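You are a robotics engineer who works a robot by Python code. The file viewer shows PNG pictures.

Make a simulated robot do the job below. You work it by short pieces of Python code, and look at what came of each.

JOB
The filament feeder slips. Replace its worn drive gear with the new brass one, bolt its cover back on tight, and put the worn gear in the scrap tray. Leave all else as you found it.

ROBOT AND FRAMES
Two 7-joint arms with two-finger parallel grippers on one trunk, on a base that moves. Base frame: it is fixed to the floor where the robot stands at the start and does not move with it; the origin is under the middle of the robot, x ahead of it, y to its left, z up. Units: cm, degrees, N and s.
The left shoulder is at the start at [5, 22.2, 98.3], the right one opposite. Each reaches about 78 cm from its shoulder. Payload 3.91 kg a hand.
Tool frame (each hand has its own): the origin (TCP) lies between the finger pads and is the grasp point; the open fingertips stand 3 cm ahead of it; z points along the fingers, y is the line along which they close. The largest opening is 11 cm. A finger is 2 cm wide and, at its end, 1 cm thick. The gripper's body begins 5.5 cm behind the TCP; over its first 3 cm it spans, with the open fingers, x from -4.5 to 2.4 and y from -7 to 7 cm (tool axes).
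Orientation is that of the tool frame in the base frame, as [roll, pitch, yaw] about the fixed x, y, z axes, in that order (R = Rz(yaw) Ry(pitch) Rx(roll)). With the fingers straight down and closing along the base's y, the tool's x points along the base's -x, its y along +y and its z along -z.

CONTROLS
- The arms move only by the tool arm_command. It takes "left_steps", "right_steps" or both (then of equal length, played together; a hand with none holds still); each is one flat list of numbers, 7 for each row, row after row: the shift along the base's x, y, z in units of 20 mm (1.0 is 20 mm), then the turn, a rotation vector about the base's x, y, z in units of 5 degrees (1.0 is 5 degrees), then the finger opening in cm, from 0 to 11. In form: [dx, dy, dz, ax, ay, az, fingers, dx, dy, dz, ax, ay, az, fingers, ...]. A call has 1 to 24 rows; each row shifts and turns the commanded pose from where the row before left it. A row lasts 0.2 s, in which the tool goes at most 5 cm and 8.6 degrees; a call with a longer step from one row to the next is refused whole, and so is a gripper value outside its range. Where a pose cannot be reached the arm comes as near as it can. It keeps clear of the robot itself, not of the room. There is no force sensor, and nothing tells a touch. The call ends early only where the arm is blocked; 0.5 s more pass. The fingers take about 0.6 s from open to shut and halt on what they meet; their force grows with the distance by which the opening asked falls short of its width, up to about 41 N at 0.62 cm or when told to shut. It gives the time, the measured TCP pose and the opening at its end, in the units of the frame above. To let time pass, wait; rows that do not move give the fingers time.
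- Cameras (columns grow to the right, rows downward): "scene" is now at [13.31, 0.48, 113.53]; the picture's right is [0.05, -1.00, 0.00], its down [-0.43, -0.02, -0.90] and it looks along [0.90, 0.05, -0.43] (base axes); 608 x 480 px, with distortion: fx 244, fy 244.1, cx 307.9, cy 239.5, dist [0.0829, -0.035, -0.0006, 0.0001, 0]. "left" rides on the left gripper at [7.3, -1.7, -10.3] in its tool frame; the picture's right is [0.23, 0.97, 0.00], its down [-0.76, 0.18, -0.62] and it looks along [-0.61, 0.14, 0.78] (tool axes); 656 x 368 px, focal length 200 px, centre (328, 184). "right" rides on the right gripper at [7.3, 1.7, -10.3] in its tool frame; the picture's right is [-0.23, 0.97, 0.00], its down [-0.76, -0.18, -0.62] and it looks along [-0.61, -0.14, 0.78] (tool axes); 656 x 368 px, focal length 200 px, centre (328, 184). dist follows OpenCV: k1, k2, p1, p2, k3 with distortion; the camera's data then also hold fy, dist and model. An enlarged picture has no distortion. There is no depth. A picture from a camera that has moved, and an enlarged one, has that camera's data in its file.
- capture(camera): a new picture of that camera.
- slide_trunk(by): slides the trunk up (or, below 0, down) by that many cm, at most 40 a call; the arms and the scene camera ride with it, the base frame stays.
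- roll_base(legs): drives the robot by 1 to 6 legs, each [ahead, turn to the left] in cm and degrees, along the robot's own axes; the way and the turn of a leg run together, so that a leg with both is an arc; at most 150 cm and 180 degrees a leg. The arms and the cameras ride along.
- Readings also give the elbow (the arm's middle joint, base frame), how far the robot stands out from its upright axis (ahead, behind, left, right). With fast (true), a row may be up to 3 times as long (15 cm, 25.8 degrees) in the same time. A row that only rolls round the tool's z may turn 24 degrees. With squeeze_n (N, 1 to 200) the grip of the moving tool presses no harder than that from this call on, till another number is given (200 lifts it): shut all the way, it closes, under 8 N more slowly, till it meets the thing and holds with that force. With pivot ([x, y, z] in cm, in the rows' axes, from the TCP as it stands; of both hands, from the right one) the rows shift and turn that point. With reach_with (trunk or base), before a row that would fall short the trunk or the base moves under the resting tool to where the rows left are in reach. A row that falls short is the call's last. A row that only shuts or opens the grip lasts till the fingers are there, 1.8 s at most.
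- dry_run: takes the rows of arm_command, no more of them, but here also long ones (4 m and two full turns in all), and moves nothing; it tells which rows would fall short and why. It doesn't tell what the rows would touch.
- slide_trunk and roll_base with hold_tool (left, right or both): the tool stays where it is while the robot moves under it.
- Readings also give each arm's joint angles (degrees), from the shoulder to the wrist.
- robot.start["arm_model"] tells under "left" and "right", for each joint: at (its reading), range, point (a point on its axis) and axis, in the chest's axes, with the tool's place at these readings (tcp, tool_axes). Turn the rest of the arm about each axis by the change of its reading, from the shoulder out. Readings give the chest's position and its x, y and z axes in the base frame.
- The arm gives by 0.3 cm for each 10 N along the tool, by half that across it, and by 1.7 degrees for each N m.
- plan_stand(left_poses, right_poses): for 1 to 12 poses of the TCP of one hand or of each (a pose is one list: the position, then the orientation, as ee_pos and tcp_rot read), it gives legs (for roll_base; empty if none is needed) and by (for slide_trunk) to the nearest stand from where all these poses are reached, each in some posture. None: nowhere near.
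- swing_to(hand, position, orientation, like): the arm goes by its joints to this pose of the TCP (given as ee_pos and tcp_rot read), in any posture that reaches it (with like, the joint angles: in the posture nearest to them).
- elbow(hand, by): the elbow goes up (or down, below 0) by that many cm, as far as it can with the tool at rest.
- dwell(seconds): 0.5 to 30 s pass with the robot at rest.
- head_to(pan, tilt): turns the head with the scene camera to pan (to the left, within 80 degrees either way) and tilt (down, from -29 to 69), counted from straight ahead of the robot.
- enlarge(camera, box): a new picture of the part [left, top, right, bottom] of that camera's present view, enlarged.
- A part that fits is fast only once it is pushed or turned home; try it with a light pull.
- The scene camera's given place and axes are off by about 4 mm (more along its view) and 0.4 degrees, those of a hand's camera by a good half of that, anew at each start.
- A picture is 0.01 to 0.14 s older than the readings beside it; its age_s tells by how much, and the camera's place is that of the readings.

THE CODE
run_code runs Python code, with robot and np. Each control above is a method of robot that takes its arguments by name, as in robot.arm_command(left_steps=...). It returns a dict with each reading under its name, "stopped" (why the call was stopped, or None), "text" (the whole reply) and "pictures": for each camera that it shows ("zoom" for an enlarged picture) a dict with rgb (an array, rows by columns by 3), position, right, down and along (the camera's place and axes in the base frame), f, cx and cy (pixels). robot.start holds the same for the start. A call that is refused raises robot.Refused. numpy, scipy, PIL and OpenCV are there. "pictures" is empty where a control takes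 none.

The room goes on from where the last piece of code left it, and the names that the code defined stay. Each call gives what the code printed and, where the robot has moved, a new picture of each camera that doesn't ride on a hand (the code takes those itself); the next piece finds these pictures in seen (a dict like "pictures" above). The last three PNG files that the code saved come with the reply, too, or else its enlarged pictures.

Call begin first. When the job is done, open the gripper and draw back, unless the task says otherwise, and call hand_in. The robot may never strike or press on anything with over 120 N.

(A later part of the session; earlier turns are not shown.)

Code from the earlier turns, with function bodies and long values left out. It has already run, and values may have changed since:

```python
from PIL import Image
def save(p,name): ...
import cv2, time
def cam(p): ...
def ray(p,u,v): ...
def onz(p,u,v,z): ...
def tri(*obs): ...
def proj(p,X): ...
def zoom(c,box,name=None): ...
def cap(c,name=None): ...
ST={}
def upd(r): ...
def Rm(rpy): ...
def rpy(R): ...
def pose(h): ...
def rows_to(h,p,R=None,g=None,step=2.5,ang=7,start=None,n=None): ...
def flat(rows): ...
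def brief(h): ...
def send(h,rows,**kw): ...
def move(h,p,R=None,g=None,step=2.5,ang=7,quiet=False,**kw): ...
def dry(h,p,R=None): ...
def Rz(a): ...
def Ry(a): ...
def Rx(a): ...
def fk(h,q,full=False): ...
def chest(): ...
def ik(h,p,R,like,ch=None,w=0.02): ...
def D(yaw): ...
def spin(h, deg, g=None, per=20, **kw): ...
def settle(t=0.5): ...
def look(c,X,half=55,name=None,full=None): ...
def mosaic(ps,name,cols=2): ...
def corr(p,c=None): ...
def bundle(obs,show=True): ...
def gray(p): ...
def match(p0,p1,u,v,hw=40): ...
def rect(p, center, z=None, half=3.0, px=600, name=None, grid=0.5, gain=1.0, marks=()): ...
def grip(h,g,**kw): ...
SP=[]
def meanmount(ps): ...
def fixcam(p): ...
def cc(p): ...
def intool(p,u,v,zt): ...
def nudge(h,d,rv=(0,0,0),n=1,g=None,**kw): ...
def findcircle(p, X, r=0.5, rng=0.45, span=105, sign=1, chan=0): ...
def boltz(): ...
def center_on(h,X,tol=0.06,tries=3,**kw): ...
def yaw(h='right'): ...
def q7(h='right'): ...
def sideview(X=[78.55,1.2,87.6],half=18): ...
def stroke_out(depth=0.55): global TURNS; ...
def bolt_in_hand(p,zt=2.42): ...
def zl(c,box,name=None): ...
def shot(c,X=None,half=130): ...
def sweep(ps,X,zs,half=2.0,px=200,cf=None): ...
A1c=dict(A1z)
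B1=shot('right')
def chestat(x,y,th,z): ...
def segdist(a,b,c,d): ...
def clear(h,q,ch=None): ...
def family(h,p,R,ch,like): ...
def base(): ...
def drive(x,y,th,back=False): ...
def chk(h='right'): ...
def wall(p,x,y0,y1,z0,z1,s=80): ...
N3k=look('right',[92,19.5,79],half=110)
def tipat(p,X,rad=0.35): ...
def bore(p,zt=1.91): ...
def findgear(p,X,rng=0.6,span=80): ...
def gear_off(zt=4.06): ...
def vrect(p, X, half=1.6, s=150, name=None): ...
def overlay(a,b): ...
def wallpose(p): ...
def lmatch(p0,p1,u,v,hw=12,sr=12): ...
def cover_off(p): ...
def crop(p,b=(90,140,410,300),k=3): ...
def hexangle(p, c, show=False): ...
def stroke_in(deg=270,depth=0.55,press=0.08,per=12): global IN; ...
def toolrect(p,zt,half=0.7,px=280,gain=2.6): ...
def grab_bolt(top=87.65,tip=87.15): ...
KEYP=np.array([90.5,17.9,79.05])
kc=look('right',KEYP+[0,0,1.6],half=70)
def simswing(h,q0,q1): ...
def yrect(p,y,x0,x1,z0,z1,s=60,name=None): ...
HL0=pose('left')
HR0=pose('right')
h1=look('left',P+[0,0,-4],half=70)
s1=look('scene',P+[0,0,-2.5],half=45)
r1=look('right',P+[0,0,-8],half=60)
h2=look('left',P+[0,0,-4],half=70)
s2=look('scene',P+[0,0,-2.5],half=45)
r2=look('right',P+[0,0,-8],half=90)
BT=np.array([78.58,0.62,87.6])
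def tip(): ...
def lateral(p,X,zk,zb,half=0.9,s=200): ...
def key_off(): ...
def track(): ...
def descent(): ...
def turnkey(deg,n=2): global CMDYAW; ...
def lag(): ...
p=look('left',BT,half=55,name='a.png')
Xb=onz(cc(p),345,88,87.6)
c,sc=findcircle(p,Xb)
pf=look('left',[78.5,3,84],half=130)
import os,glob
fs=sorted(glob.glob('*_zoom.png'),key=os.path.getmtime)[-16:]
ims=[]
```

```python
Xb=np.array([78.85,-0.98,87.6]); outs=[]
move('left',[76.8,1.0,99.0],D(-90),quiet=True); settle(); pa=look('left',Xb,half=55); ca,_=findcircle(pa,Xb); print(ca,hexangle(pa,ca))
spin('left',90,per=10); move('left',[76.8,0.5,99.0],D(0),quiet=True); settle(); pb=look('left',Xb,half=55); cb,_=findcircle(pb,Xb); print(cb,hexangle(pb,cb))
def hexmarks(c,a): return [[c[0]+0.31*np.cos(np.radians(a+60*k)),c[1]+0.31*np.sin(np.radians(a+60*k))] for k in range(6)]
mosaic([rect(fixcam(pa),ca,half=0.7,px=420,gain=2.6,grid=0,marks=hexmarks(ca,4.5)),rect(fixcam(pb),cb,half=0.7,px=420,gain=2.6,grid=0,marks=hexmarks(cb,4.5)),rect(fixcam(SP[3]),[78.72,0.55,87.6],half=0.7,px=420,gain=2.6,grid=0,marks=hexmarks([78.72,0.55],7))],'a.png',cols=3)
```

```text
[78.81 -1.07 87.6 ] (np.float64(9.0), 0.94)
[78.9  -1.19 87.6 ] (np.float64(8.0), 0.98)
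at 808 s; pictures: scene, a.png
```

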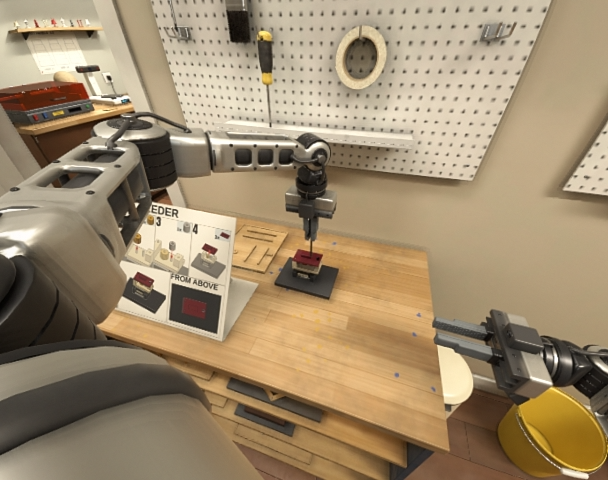

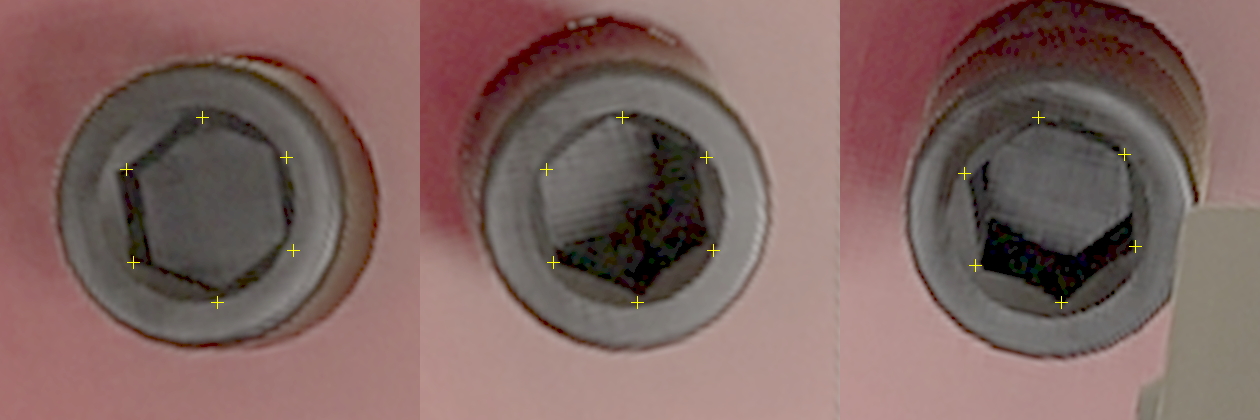

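```python
move('left',[72,-6,105],D(3),step=2); move('left',HL0[0],HL0[1],step=2); settle()
upd(robot.head_to(pan=15,tilt=42))
move('right',HR0[0]+[0,-3,0],HR0[1],step=1.5); settle()
P,R=pose('left'); h3=look('left',P+[0,0,-4],half=70); r3=look('right',P+[0,0,-8],half=90); s3=look('scene',P+[0,0,-2.5],half=45)
mosaic([h2,h3,r2,r3],'a.png'); mosaic([s2,s3],'b.png')
```

```text
left [72.01, -6.04, 105.08] [-179.9, 0.0, 3.3] open 0.44 q [97.6, 50.8, -96.3, 91.8, -85.3, 89.5, 64.3] elbow [56.35, 17.94, 124.02] stopped None
left [60.25, -18.35, 103.44] [-179.9, 0.0, 3.3] open 0.44 q [97.9, 35.0, -97.2, 106.5, -84.5, 85.8, 94.5] elbow [58.82, 10.52, 124.18] stopped None
right [60.94, -24.04, 96.19] [-150.8, 89.9, -61.0] open 2.03 q [43.2, 10.3, -49.7, 57.6, -51.4, 77.7, 84.5] elbow [32.85, -47.99, 100.53] stopped None
at 815 s; pictures: scene, a.png, b.png
```

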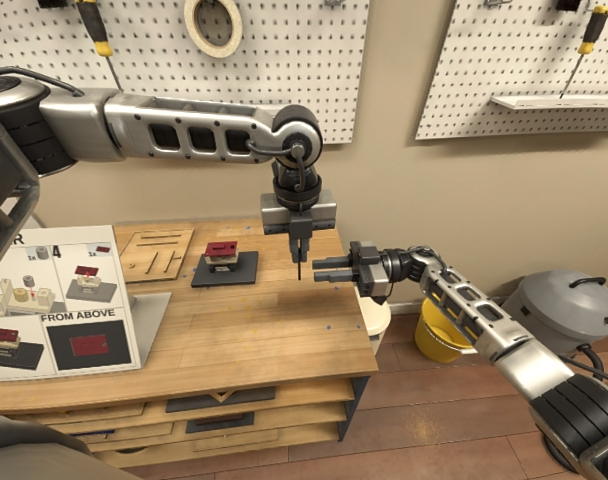

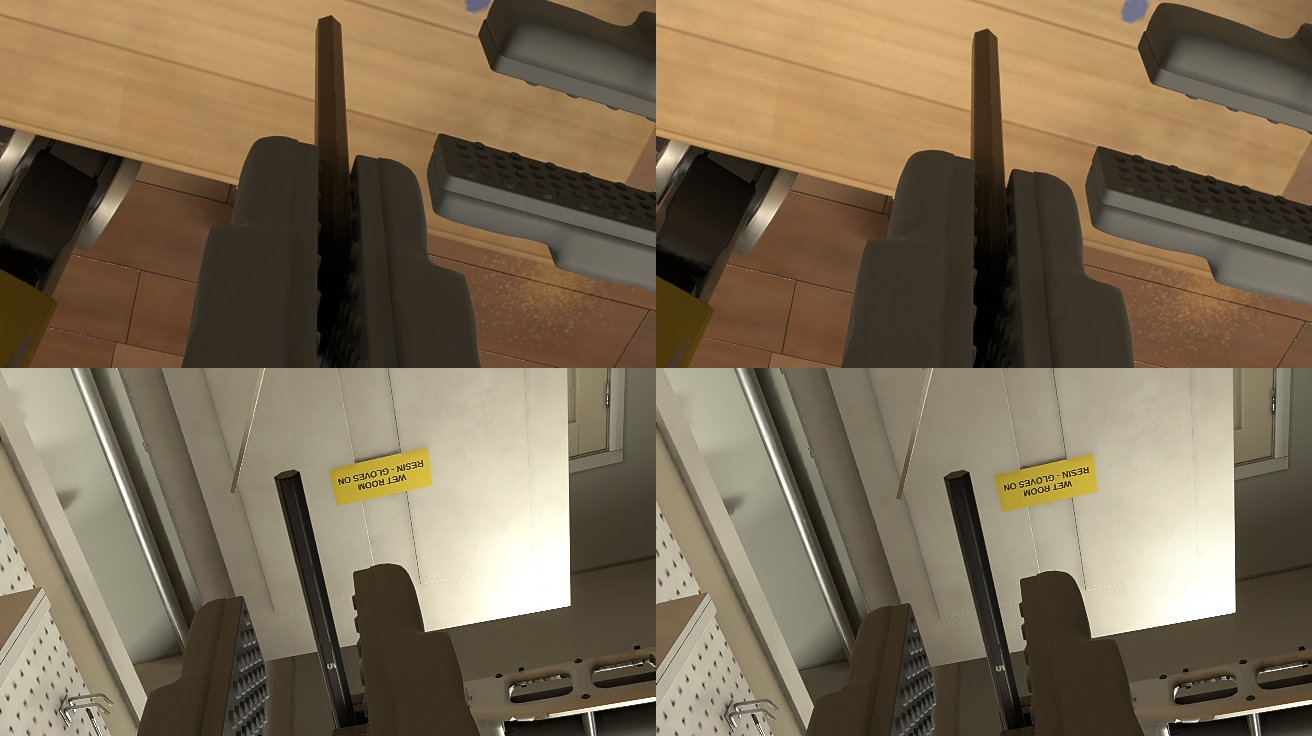

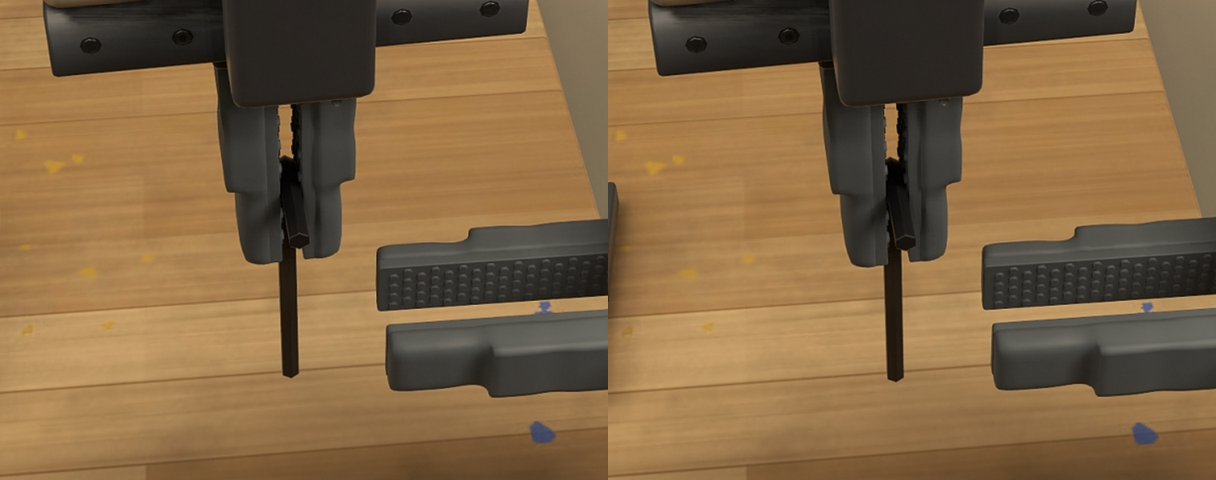

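```python
nudge('right',[-0.14,3.1,-0.05],n=5); grip('right',1.2); settle(); brief('right')
P,R=pose('left'); r4=look('right',P+[0,0,-8],half=60); s4=look('scene',P+[0,0,-2.5],half=45); h4=look('left',P+[0,0,-4],half=70)
mosaic([r1,r4,h1,h4],'a.png'); mosaic([s1,s4],'b.png')
```

```text
right opening 1.21
right [60.8, -20.9, 96.06] [-179.7, 89.9, -89.9] open 1.21 q [42.3, 8.0, -51.1, 59.2, -52.6, 73.9, 85.2] elbow [33.15, -46.4, 99.97] stopped None
at 818 s; pictures: scene, a.png, b.png
```

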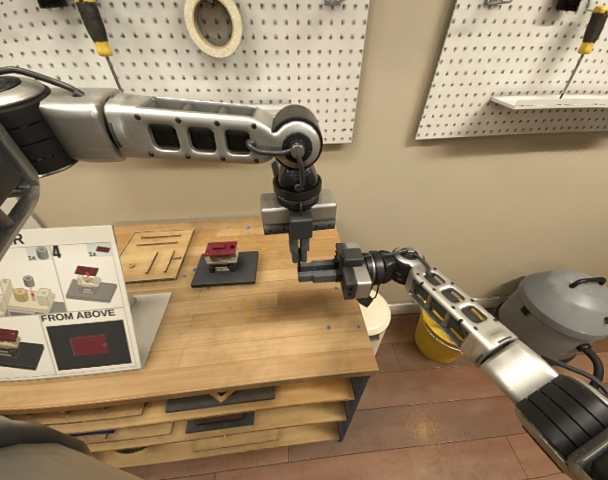

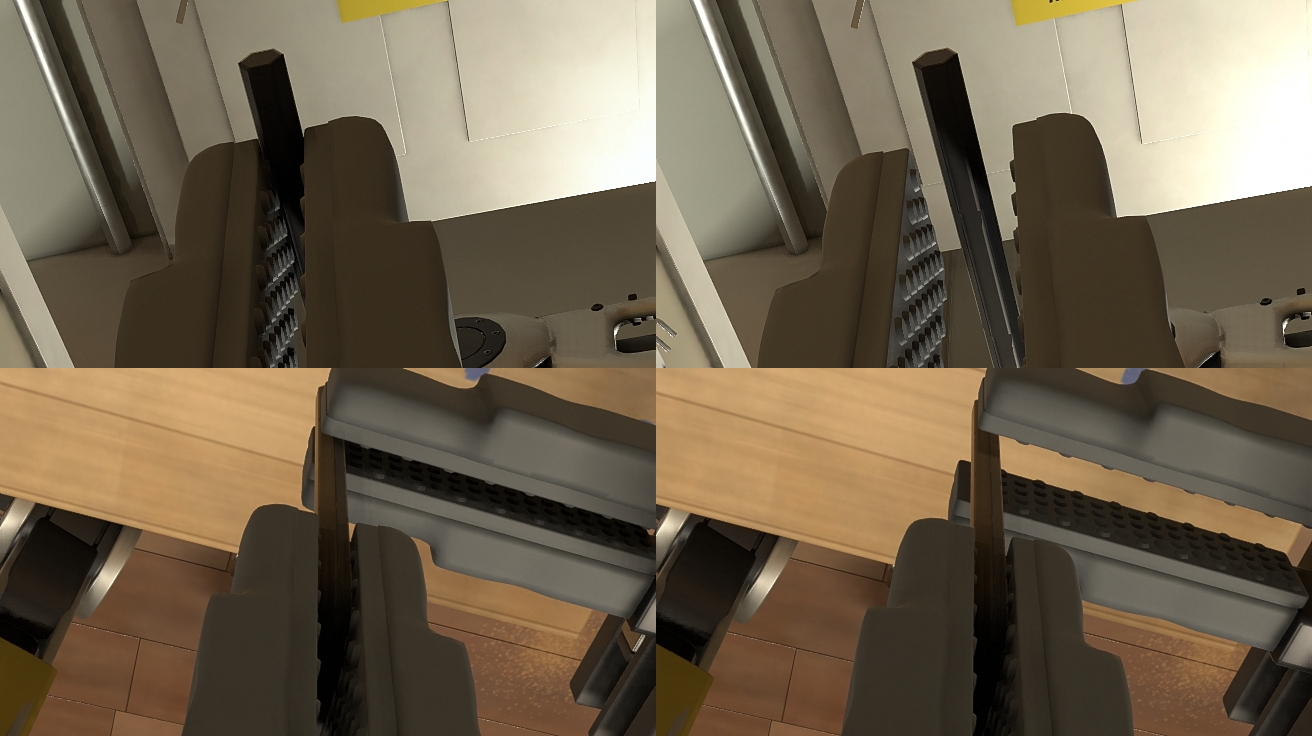

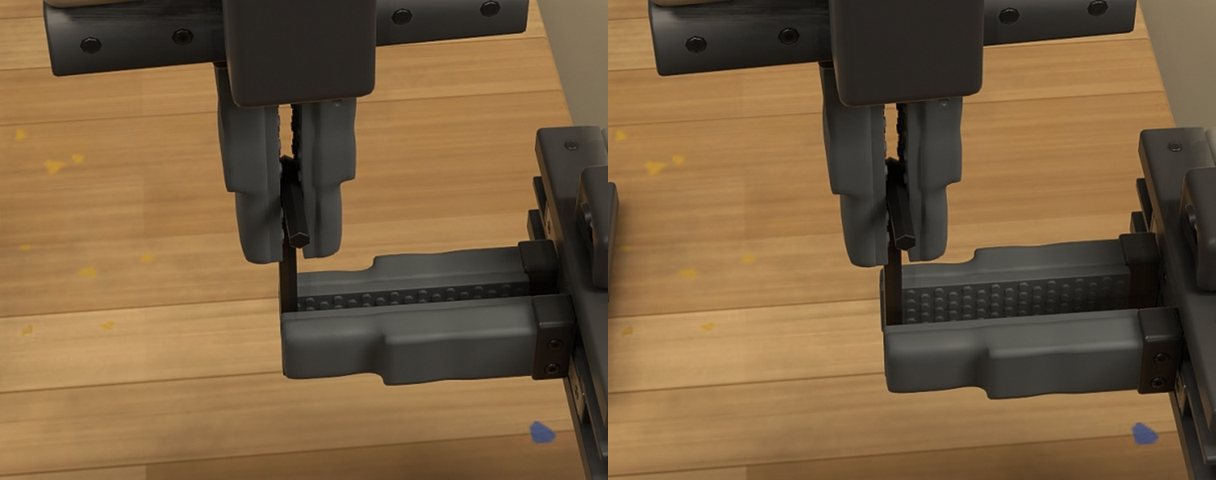

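```python
grip('right',0,squeeze_n=200); settle(); assert 0.3<ST['right_opening']<0.6
grip('left',2.2); settle(); nudge('left',[0,0,6],n=5); settle(); brief('right')
move('left',[52,-4,114],D(-5)); settle()
P,R=pose('right'); s5=look('scene',P+[0,2.85,5],half=45,name='a.png'); r5=look('right',P+R[:,2]*2.5,half=70,name='b.png')
```

```text
right opening 0.42
left opening 2.25
right [60.8, -20.9, 96.06] [-179.0, 89.9, -89.2] open 0.42 q [42.3, 8.0, -51.1, 59.2, -52.6, 73.9, 85.2] elbow [33.15, -46.4, 99.97] stopped None
left [51.98, -4.08, 114.08] [179.8, -0.6, -5.4] open 2.25 q [111.9, 64.1, -85.2, 134.5, -66.3, 100.1, 88.1] elbow [51.74, 24.33, 126.69] stopped None
at 824 s; pictures: scene, a.png, b.png
```

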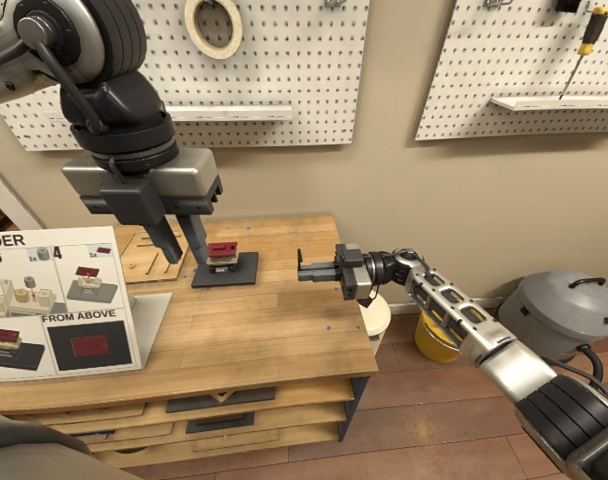

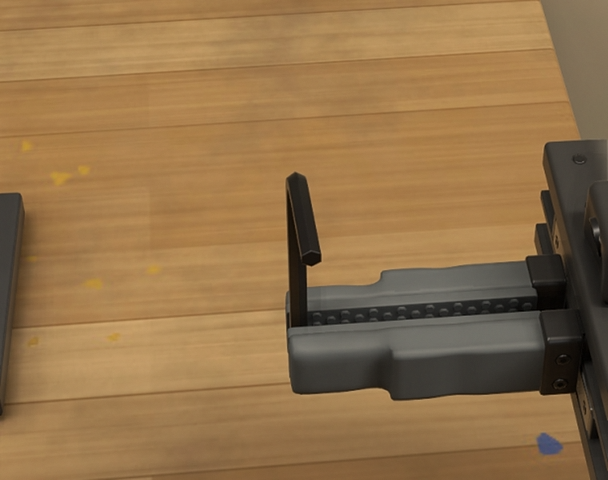

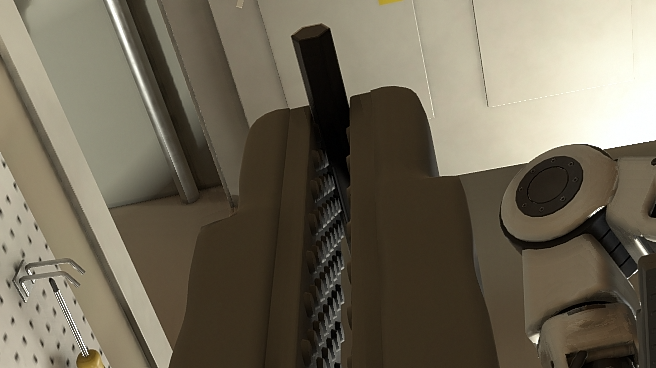

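```python
move('right',[58,-30,102],Rx(30)@D(-50),ang=6); move('right',[50,-46,107],D(-20),ang=6); move('right',[28,-61,115],D(-36))
print(ST['stands out'])
drive(17.3,14.9,65.5); brief('right'); chk()
upd(robot.head_to(pan=-66,tilt=35));
```

```text
right [57.99, -30.05, 101.92] [-159.6, 22.3, -46.2] open 0.42 q [69.1, 24.7, -66.7, 91.4, -86.8, 84.0, 91.8] elbow [35.05, -56.09, 112.16] stopped None
right [49.86, -46.09, 107.01] [179.5, 0.4, -19.7] open 0.42 q [82.9, 45.8, -72.8, 109.3, -90.6, 103.7, 62.0] elbow [28.06, -63.46, 119.35] stopped None
right [28.15, -60.65, 115.02] [-179.8, -0.3, -36.2] open 0.42 q [86.7, 97.8, -58.3, 125.8, -72.3, 112.0, 47.4] elbow [1.78, -63.79, 122.23] stopped None
[38.1, 29.3, 53.9, 58.2]
base [18.3  14.72 88.3 ] None
base [17.98 14.77 65.7 ] None [18.16, 14.83, 121.23]
right [65.16, 22.35, 114.95] [-180.0, -0.3, 49.9] open 0.42 q [86.5, 97.6, -58.2, 125.8, -72.4, 112.0, 47.5] elbow [66.72, -4.11, 122.34] stopped None
   clear [25.0, 24.2, 10.9]
at 842 s; pictures: scene
```

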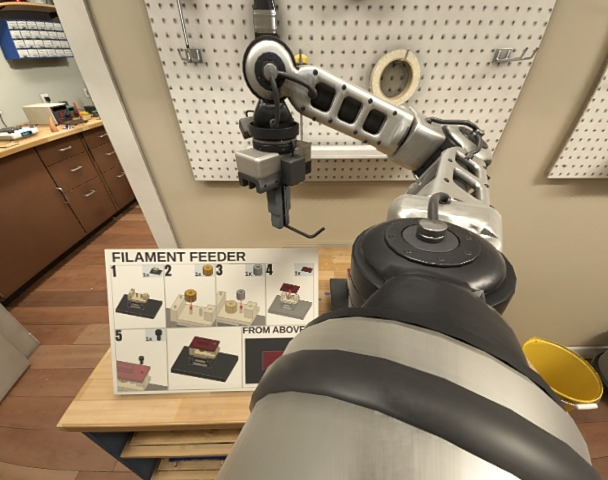

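```python
move('right',[72,-2,113],D(50)); chk()
upd(robot.slide_trunk(by=-5.3)); move('right',[76,-4,102],D(50)); spin('right',120,per=12); brief('right'); chk()
move('right',[82,3,95],D(180)); chk()
move('right',[87,13,88],D(185),step=1.5); chk()
move('right',[90.3,17.95,83.5],D(190.5),step=1.0); chk(); settle()
ke=look('right',KEYP+[0,0,1.5],half=70); mosaic([kc,ke],'a.png')
rect(fixcam(ke),KEYP+[1.5,0,0],half=4,px=640,grid=1,gain=1.3,name='b.png',marks=[ke['tool'][0]]);
```

```text
right [72.01, -1.98, 113.15] [179.9, 0.1, 49.8] open 0.42 q [80.4, 142.9, -67.9, 113.6, -76.3, 101.8, -10.8] elbow [48.91, -18.06, 125.8] stopped None
   clear [33.1, 32.5, 19.4]
right [76.13, -3.82, 102.13] [-179.9, 0.2, 50.3] open 0.42 q [83.3, 139.3, -80.2, 105.6, -83.6, 94.0, -17.8] elbow [50.91, -17.88, 119.16] stopped None
right [76.07, -4.01, 101.89] [-179.6, -0.4, 170.4] open 0.42 q [87.1, 138.8, -80.1, 105.4, -85.7, 97.5, -137.7] elbow [51.03, -17.86, 117.11] stopped None
   clear [30.4, 26.3, 20.6]
right [81.92, 2.96, 94.97] [-179.9, 0.2, 179.8] open 0.42 q [89.1, 122.6, -93.0, 96.3, -90.1, 86.1, -140.5] elbow [58.47, -13.69, 115.69] stopped None
   clear [28.0, 20.1, 18.1]
right [87.03, 13.11, 88.05] [179.9, -0.3, -175.1] open 0.42 q [86.0, 99.8, -103.4, 79.5, -85.6, 73.3, -140.3] elbow [66.19, -4.98, 115.53] stopped None
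   clear [21.7, 15.1, 18.7]
right [90.21, 17.81, 83.67] [-180.0, 0.1, -169.4] open 0.42 q [80.4, 84.6, -108.9, 62.8, -77.1, 64.3, -149.6] elbow [69.04, 1.86, 114.71] stopped None
   clear [16.1, 12.5, 21.8]
at 857 s; pictures: scene, a.png, b.png
```

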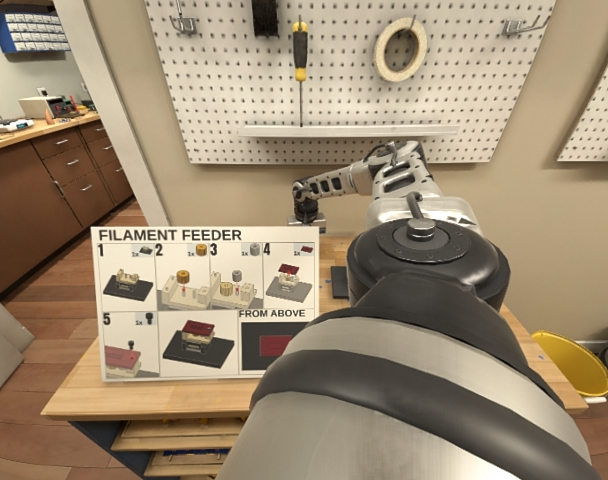

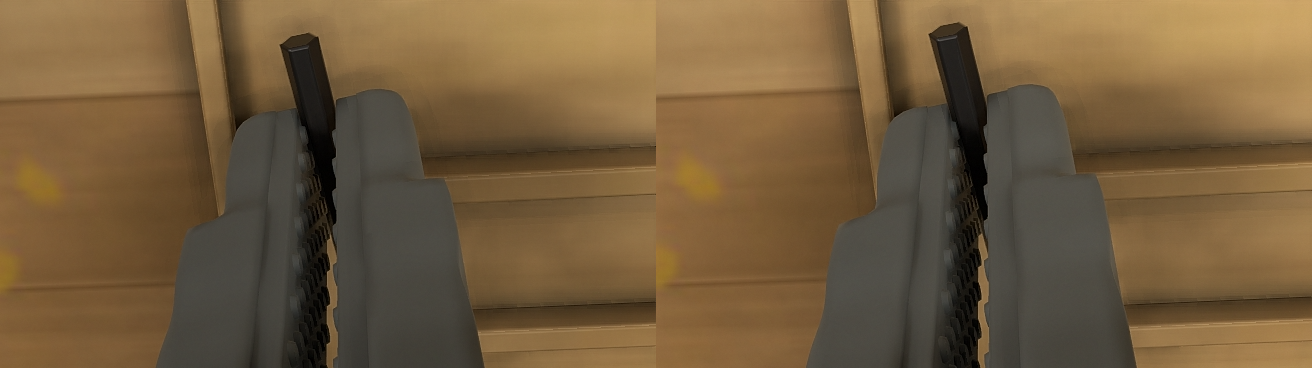

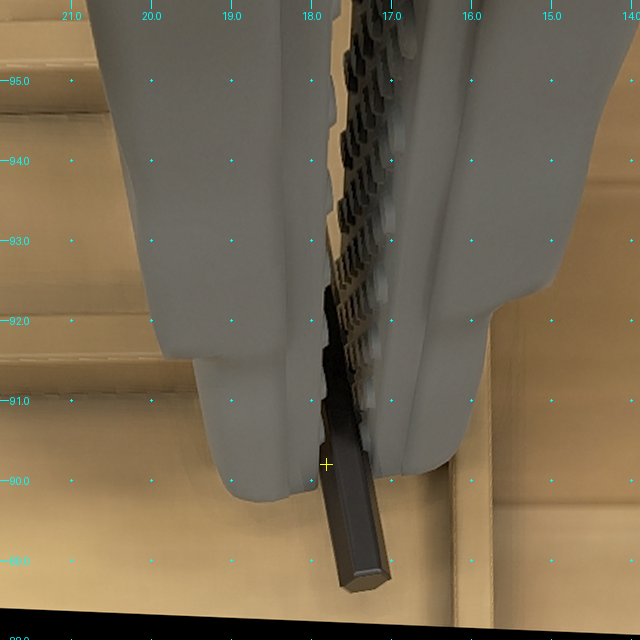

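```python
nudge('right',[0.2,0.07,-0.8],rv=[0,0,-2.2],n=3); settle(); brief('right')
nudge('right',[0,0,81.8-pose('right')[0][2]],n=4); settle(); brief('right')
kf=look('right',KEYP,half=70)
assert pose('right')[0][2]<82.05
grip('right',0.78); settle(); kg=look('right',KEYP,half=70)
nudge('right',[0,0,1.5],n=5); grip('right',5.0); move('right',[89.5,17.5,85.5],D(188),step=1.0); settle()
kh=look('right',[93,19,79],half=110)
mosaic([kf,kg,kh],'a.png')
mosaic([rect(fixcam(q),[92.5,19,79.05],half=6.5,px=520,grid=1,gain=1.2) for q in(kh,N3k)],'b.png')
```

```text
right [90.47, 17.92, 82.72] [180.0, 0.1, -171.4] open 0.42 q [78.9, 83.1, -109.4, 60.7, -75.2, 63.0, -148.7] elbow [69.52, 2.89, 114.39] stopped None
right [90.52, 17.98, 81.78] [180.0, 0.1, -171.4] open 0.42 q [77.4, 82.1, -109.8, 59.5, -73.8, 61.5, -149.3] elbow [69.43, 3.0, 114.18] stopped None
right opening 0.87
right opening 4.96
right [89.43, 17.59, 85.52] [179.9, 0.2, -172.0] open 4.96 q [82.2, 88.1, -106.0, 68.0, -81.0, 67.8, -144.2] elbow [68.59, 0.33, 114.94] stopped None
at 864 s; pictures: scene, a.png, b.png
```

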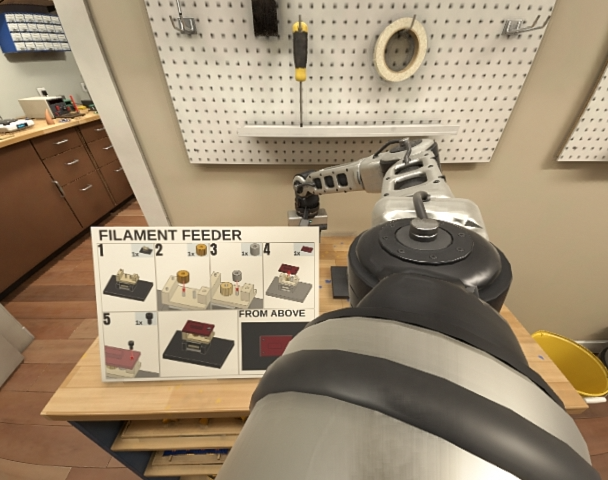

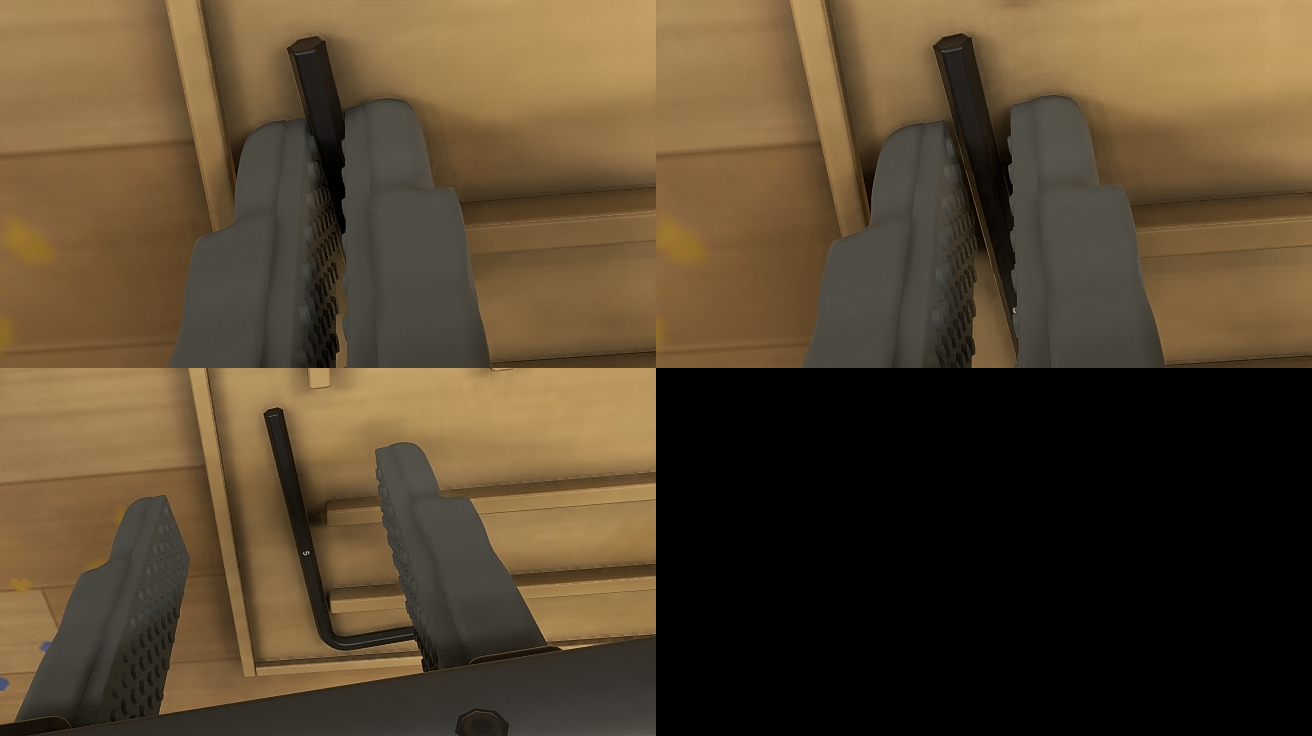

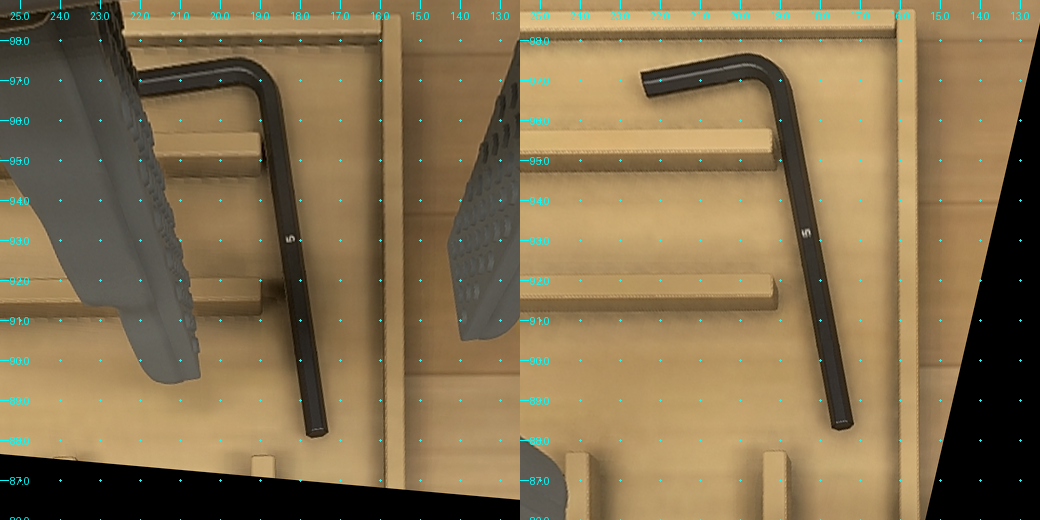

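```python
move('right',[87,13,89],D(185),step=1.5,quiet=True); move('right',[82,3,96],D(180),quiet=True); chk()
spin('right',-135,per=20); move('right',[78,3,102],D(45)); chk()
r=upd(robot.roll_base(legs=[[0,-39]])); print(base(),r['stopped']); brief('right')
upd(robot.head_to(pan=-36,tilt=40))
move('right',[70,-16,100],D(-30),g=6,quiet=True); move('right',[78.5,-3,97],D(-88)); settle()
pf=look('right',[78.5,2,80],half=140)
rect(fixcam(pf),[78.5,2,79.35],half=11,px=770,grid=1,gain=1.3,name='a.png',marks=[[72.3,12.25],[72.8,-4.9]]);
```

```text
clear [28.1, 20.8, 18.3]
right [77.93, 2.97, 101.87] [179.7, 0.0, 45.4] open 4.96 q [82.6, 128.6, -77.8, 106.0, -84.0, 94.9, -1.4] elbow [55.79, -15.1, 118.17] stopped None
   clear [29.3, 22.4, 15.4]
[18.32 14.74 26.6 ] None
right [57.6, -31.77, 101.92] [179.9, 0.1, 6.6] open 4.96 q [82.5, 128.5, -77.8, 105.9, -83.9, 94.9, -1.5] elbow [28.76, -32.32, 118.22] stopped None
right [78.63, -2.94, 96.9] [-179.7, -0.2, -88.3] open 5.95 q [76.9, 68.1, -72.4, 85.3, -95.7, 95.0, 131.4] elbow [56.39, -21.16, 113.5] stopped None
at 879 s; pictures: scene, a.png
```

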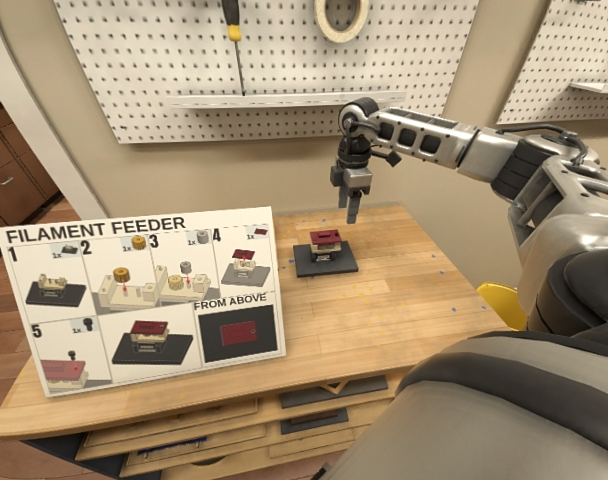

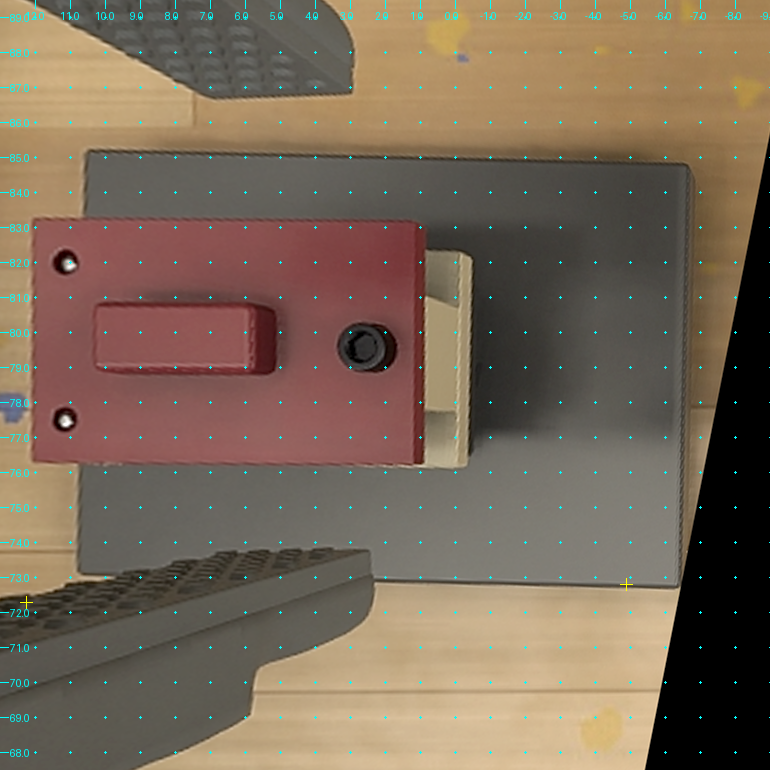

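```python
RP=Rx(12)@D(-88.3)
move('right',[78.8,-9.5,92],RP,quiet=True); move('right',[78.8,-9.0,81.5],RP,step=1.2); settle()
save(look('scene',[78.5,-2,83],half=45),'b.png')
nudge('right',[0,-6.5-pose('right')[0][1],0],n=14); settle(); brief('right')
nudge('right',[0,-2,0],n=2); nudge('right',[0,0,8],n=4); move('right',[78.5,-1.5,97],D(-88),quiet=True); settle()
pf=look('right',[78.5,3,80],half=140)
rect(fixcam(pf),[78.5,3,79.35],half=11,px=660,grid=1,gain=1.3,name='a.png',marks=[[72.3,12.25],[72.8,-4.9]]);
```

```text
right [78.82, -9.14, 81.52] [-179.7, 11.9, -88.3] open 5.95 q [55.8, 72.0, -75.1, 71.9, -82.5, 65.0, 110.1] elbow [53.82, -23.3, 110.18] stopped None
right [78.95, -7.54, 81.28] [-179.5, 10.4, -89.6] open 5.98 q [59.4, 70.5, -79.2, 73.7, -85.1, 64.7, 115.9] elbow [54.49, -22.71, 110.33] stopped None
at 892 s; pictures: scene, b.png, a.png
```

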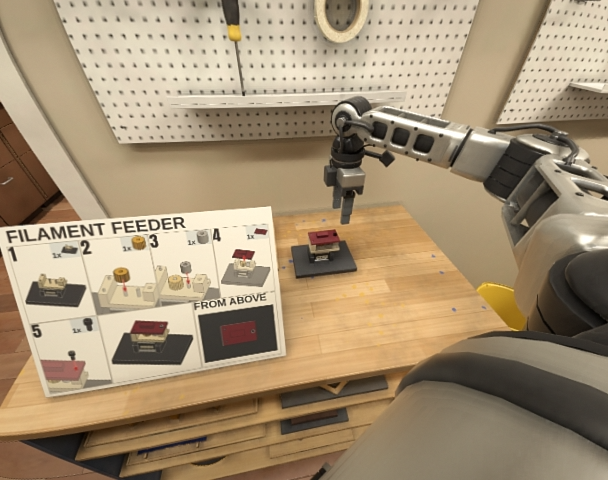

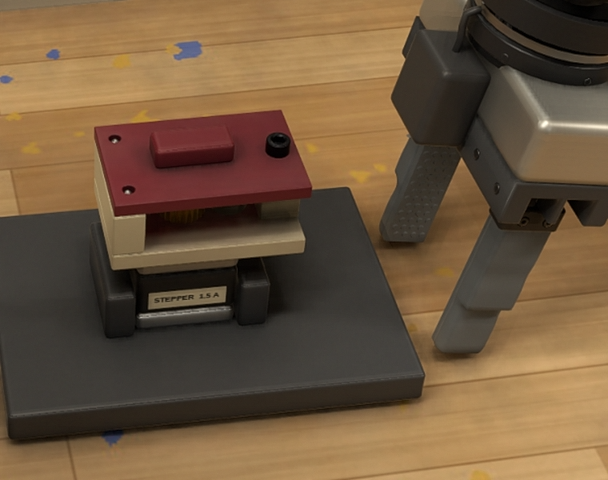

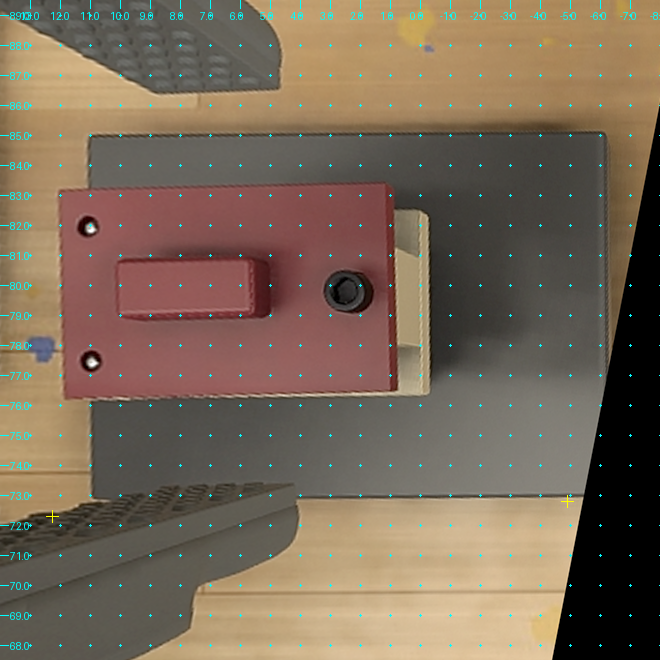

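```python
move('right',[78.8,-9.3,92],RP,quiet=True); move('right',[78.8,-8.7,81.6],RP,step=1.2); settle()
nudge('right',[0,-5.35-pose('right')[0][1],0],n=18); settle(); brief('right')
nudge('right',[0,-3,0],n=3); nudge('right',[0,0,8],n=4); move('right',[78.5,-1.5,97],D(-88),quiet=True); settle()
pf=look('right',[78.5,3,80],half=140)
rect(fixcam(pf),[78.5,3,79.35],half=11,px=660,grid=1,gain=1.3,name='a.png',marks=[[72.3,12.25],[72.8,-4.9]])
move('right',[78.6,0.5,93],D(-88),quiet=True); settle(); Xb=np.array([78.9,0.3,87.6]); pb=look('right',Xb,half=55); cb,_=findcircle(pb,Xb,rng=0.7); print(cb,hexangle(pb,cb))
mosaic([rect(fixcam(pb),cb,half=0.9,px=420,gain=2.6,grid=0),rect(fixcam(SP[4]),[78.61,0.64,87.6],half=0.9,px=420,gain=2.6,grid=0)],'b.png')
move('right',[74,-12,100],D(-40),quiet=True); settle(); save(sideview([78.5,4,85],22),'c.png')
```

```text
right [78.9, -8.71, 81.67] [-179.9, 11.6, -88.3] open 5.94 q [59.3, 71.8, -78.7, 72.3, -82.0, 65.5, 111.1] elbow [53.89, -22.82, 110.21] stopped None
right [78.84, -6.29, 81.63] [179.9, 10.0, -89.3] open 5.94 q [60.3, 69.4, -79.1, 74.0, -85.8, 66.0, 117.2] elbow [54.74, -22.16, 109.84] stopped None
[78.89  0.44 87.6 ] (np.float64(13.0), 1.38)
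at 909 s; pictures: scene, a.png, b.png, c.png
```

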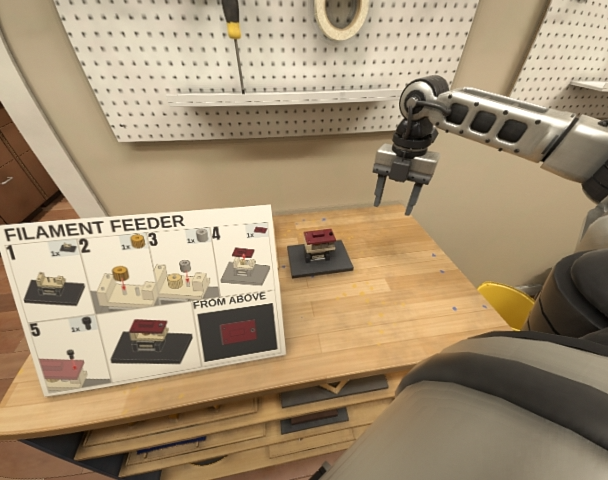

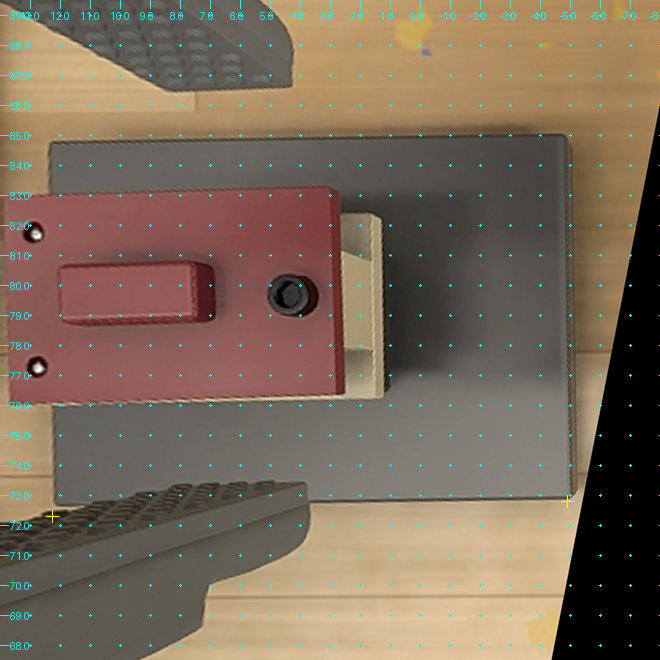

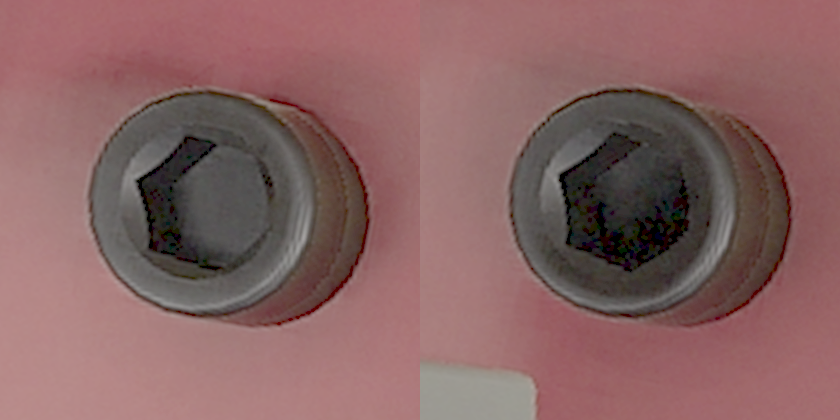

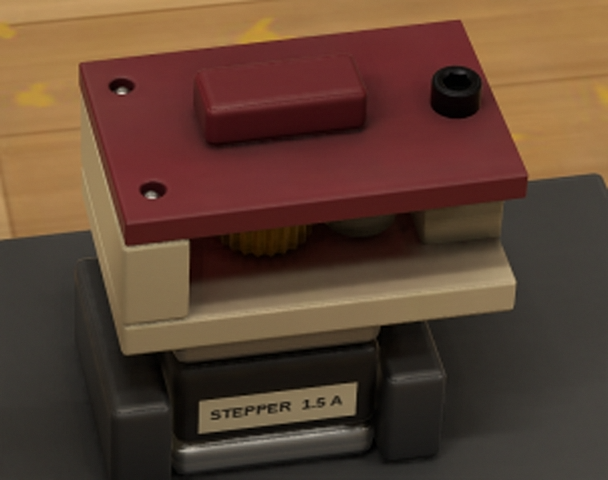

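```python
move('right',[82,3,100],D(0),quiet=True); settle(); Bf=shot('right'); zt=look('right',[81,45,79],half=55)
mosaic([Bf,B1,zt],'a.png')
move('right',[72,-10,106],D(0),quiet=True); move('right',[55,-24,108],D(0),g=11); grip('left',11); settle(1.0)
r=upd(robot.roll_base(legs=[[-8,0]])); print(base(),r['stopped']); brief('left'); brief('right')
upd(robot.head_to(pan=-28,tilt=32)); Sf=cap('scene')
print('card TR/TL/BL/BR px',[proj(Sf,X).round(0) for X in([68.86,16.02,104.74],[67.93,57.43,105.02],[54.98,59.81,77.69],[55.08,16.57,77.69])])
look('scene',[78.5,4,84],half=40,name='b.png');
```

```text
right [54.96, -24.07, 108.05] [-179.8, 0.0, -0.2] open 11.0 q [76.2, 131.2, -61.3, 119.9, -72.6, 100.8, 19.7] elbow [27.75, -31.82, 121.04] stopped None
left opening 10.99
[11.6  11.36 26.8 ] None
left [26.98, 43.39, 108.62] [179.9, -0.4, 42.2] open 10.99 q [111.7, 63.7, -84.4, 133.9, -65.6, 100.8, 88.2] elbow [6.28, 62.47, 121.64] stopped None
right [47.88, -27.54, 108.1] [-179.8, 0.1, -0.3] open 11.0 q [76.1, 131.0, -61.1, 119.8, -72.6, 101.0, 20.0] elbow [20.52, -35.3, 120.88] stopped None
card TR/TL/BL/BR px [array([288., 227.]), array([ 76., 230.]), array([ 80., 374.]), array([288., 366.])]
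at 920 s; pictures: scene, a.png, b.png
```

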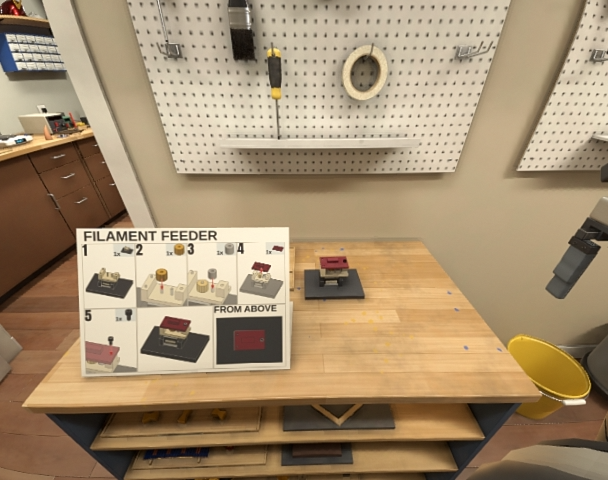

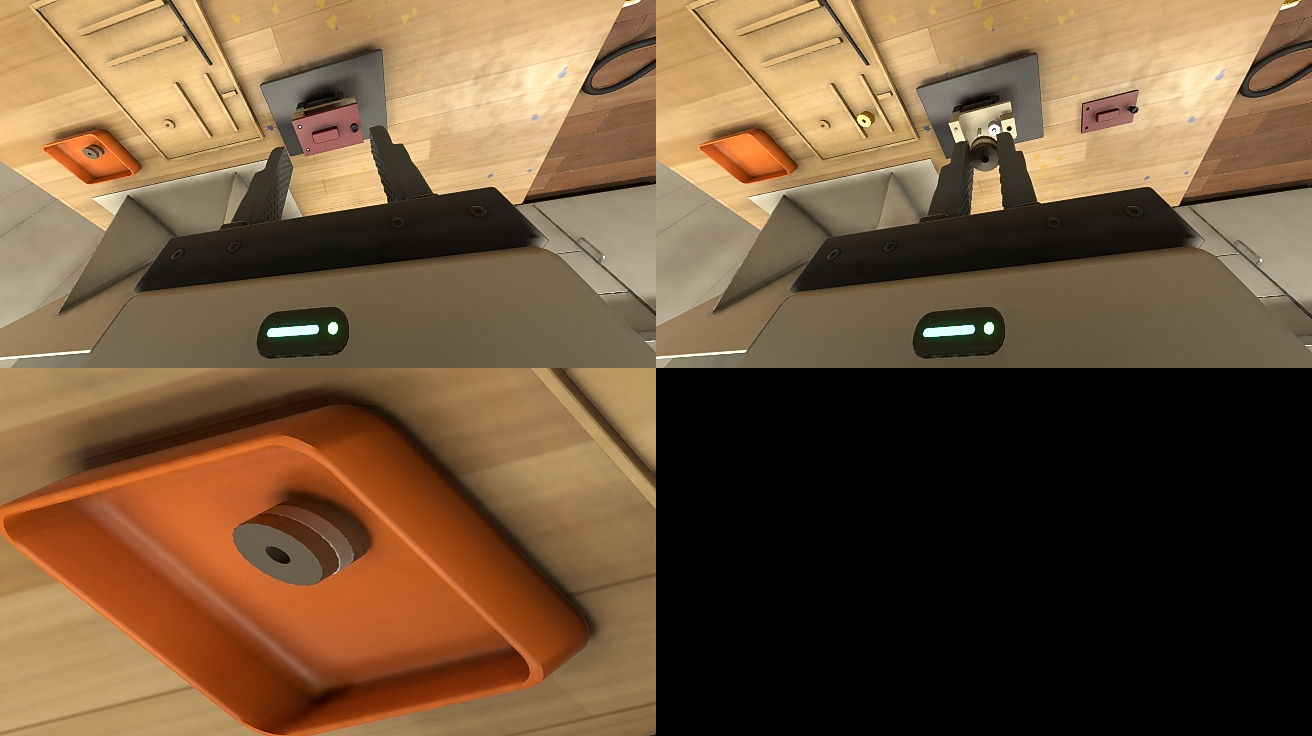

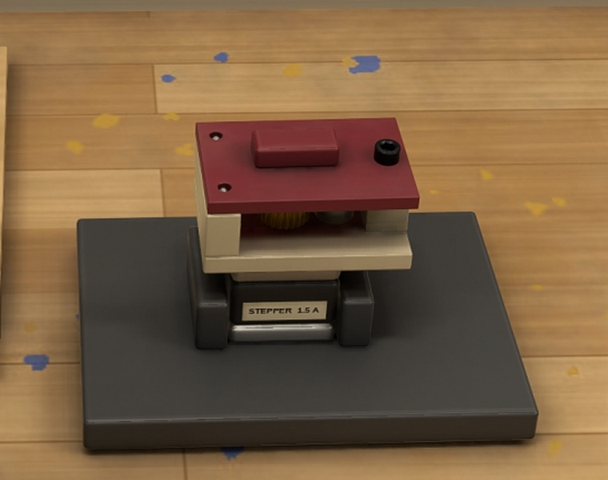

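Request:
hand_in()

```text
Handed in.
```

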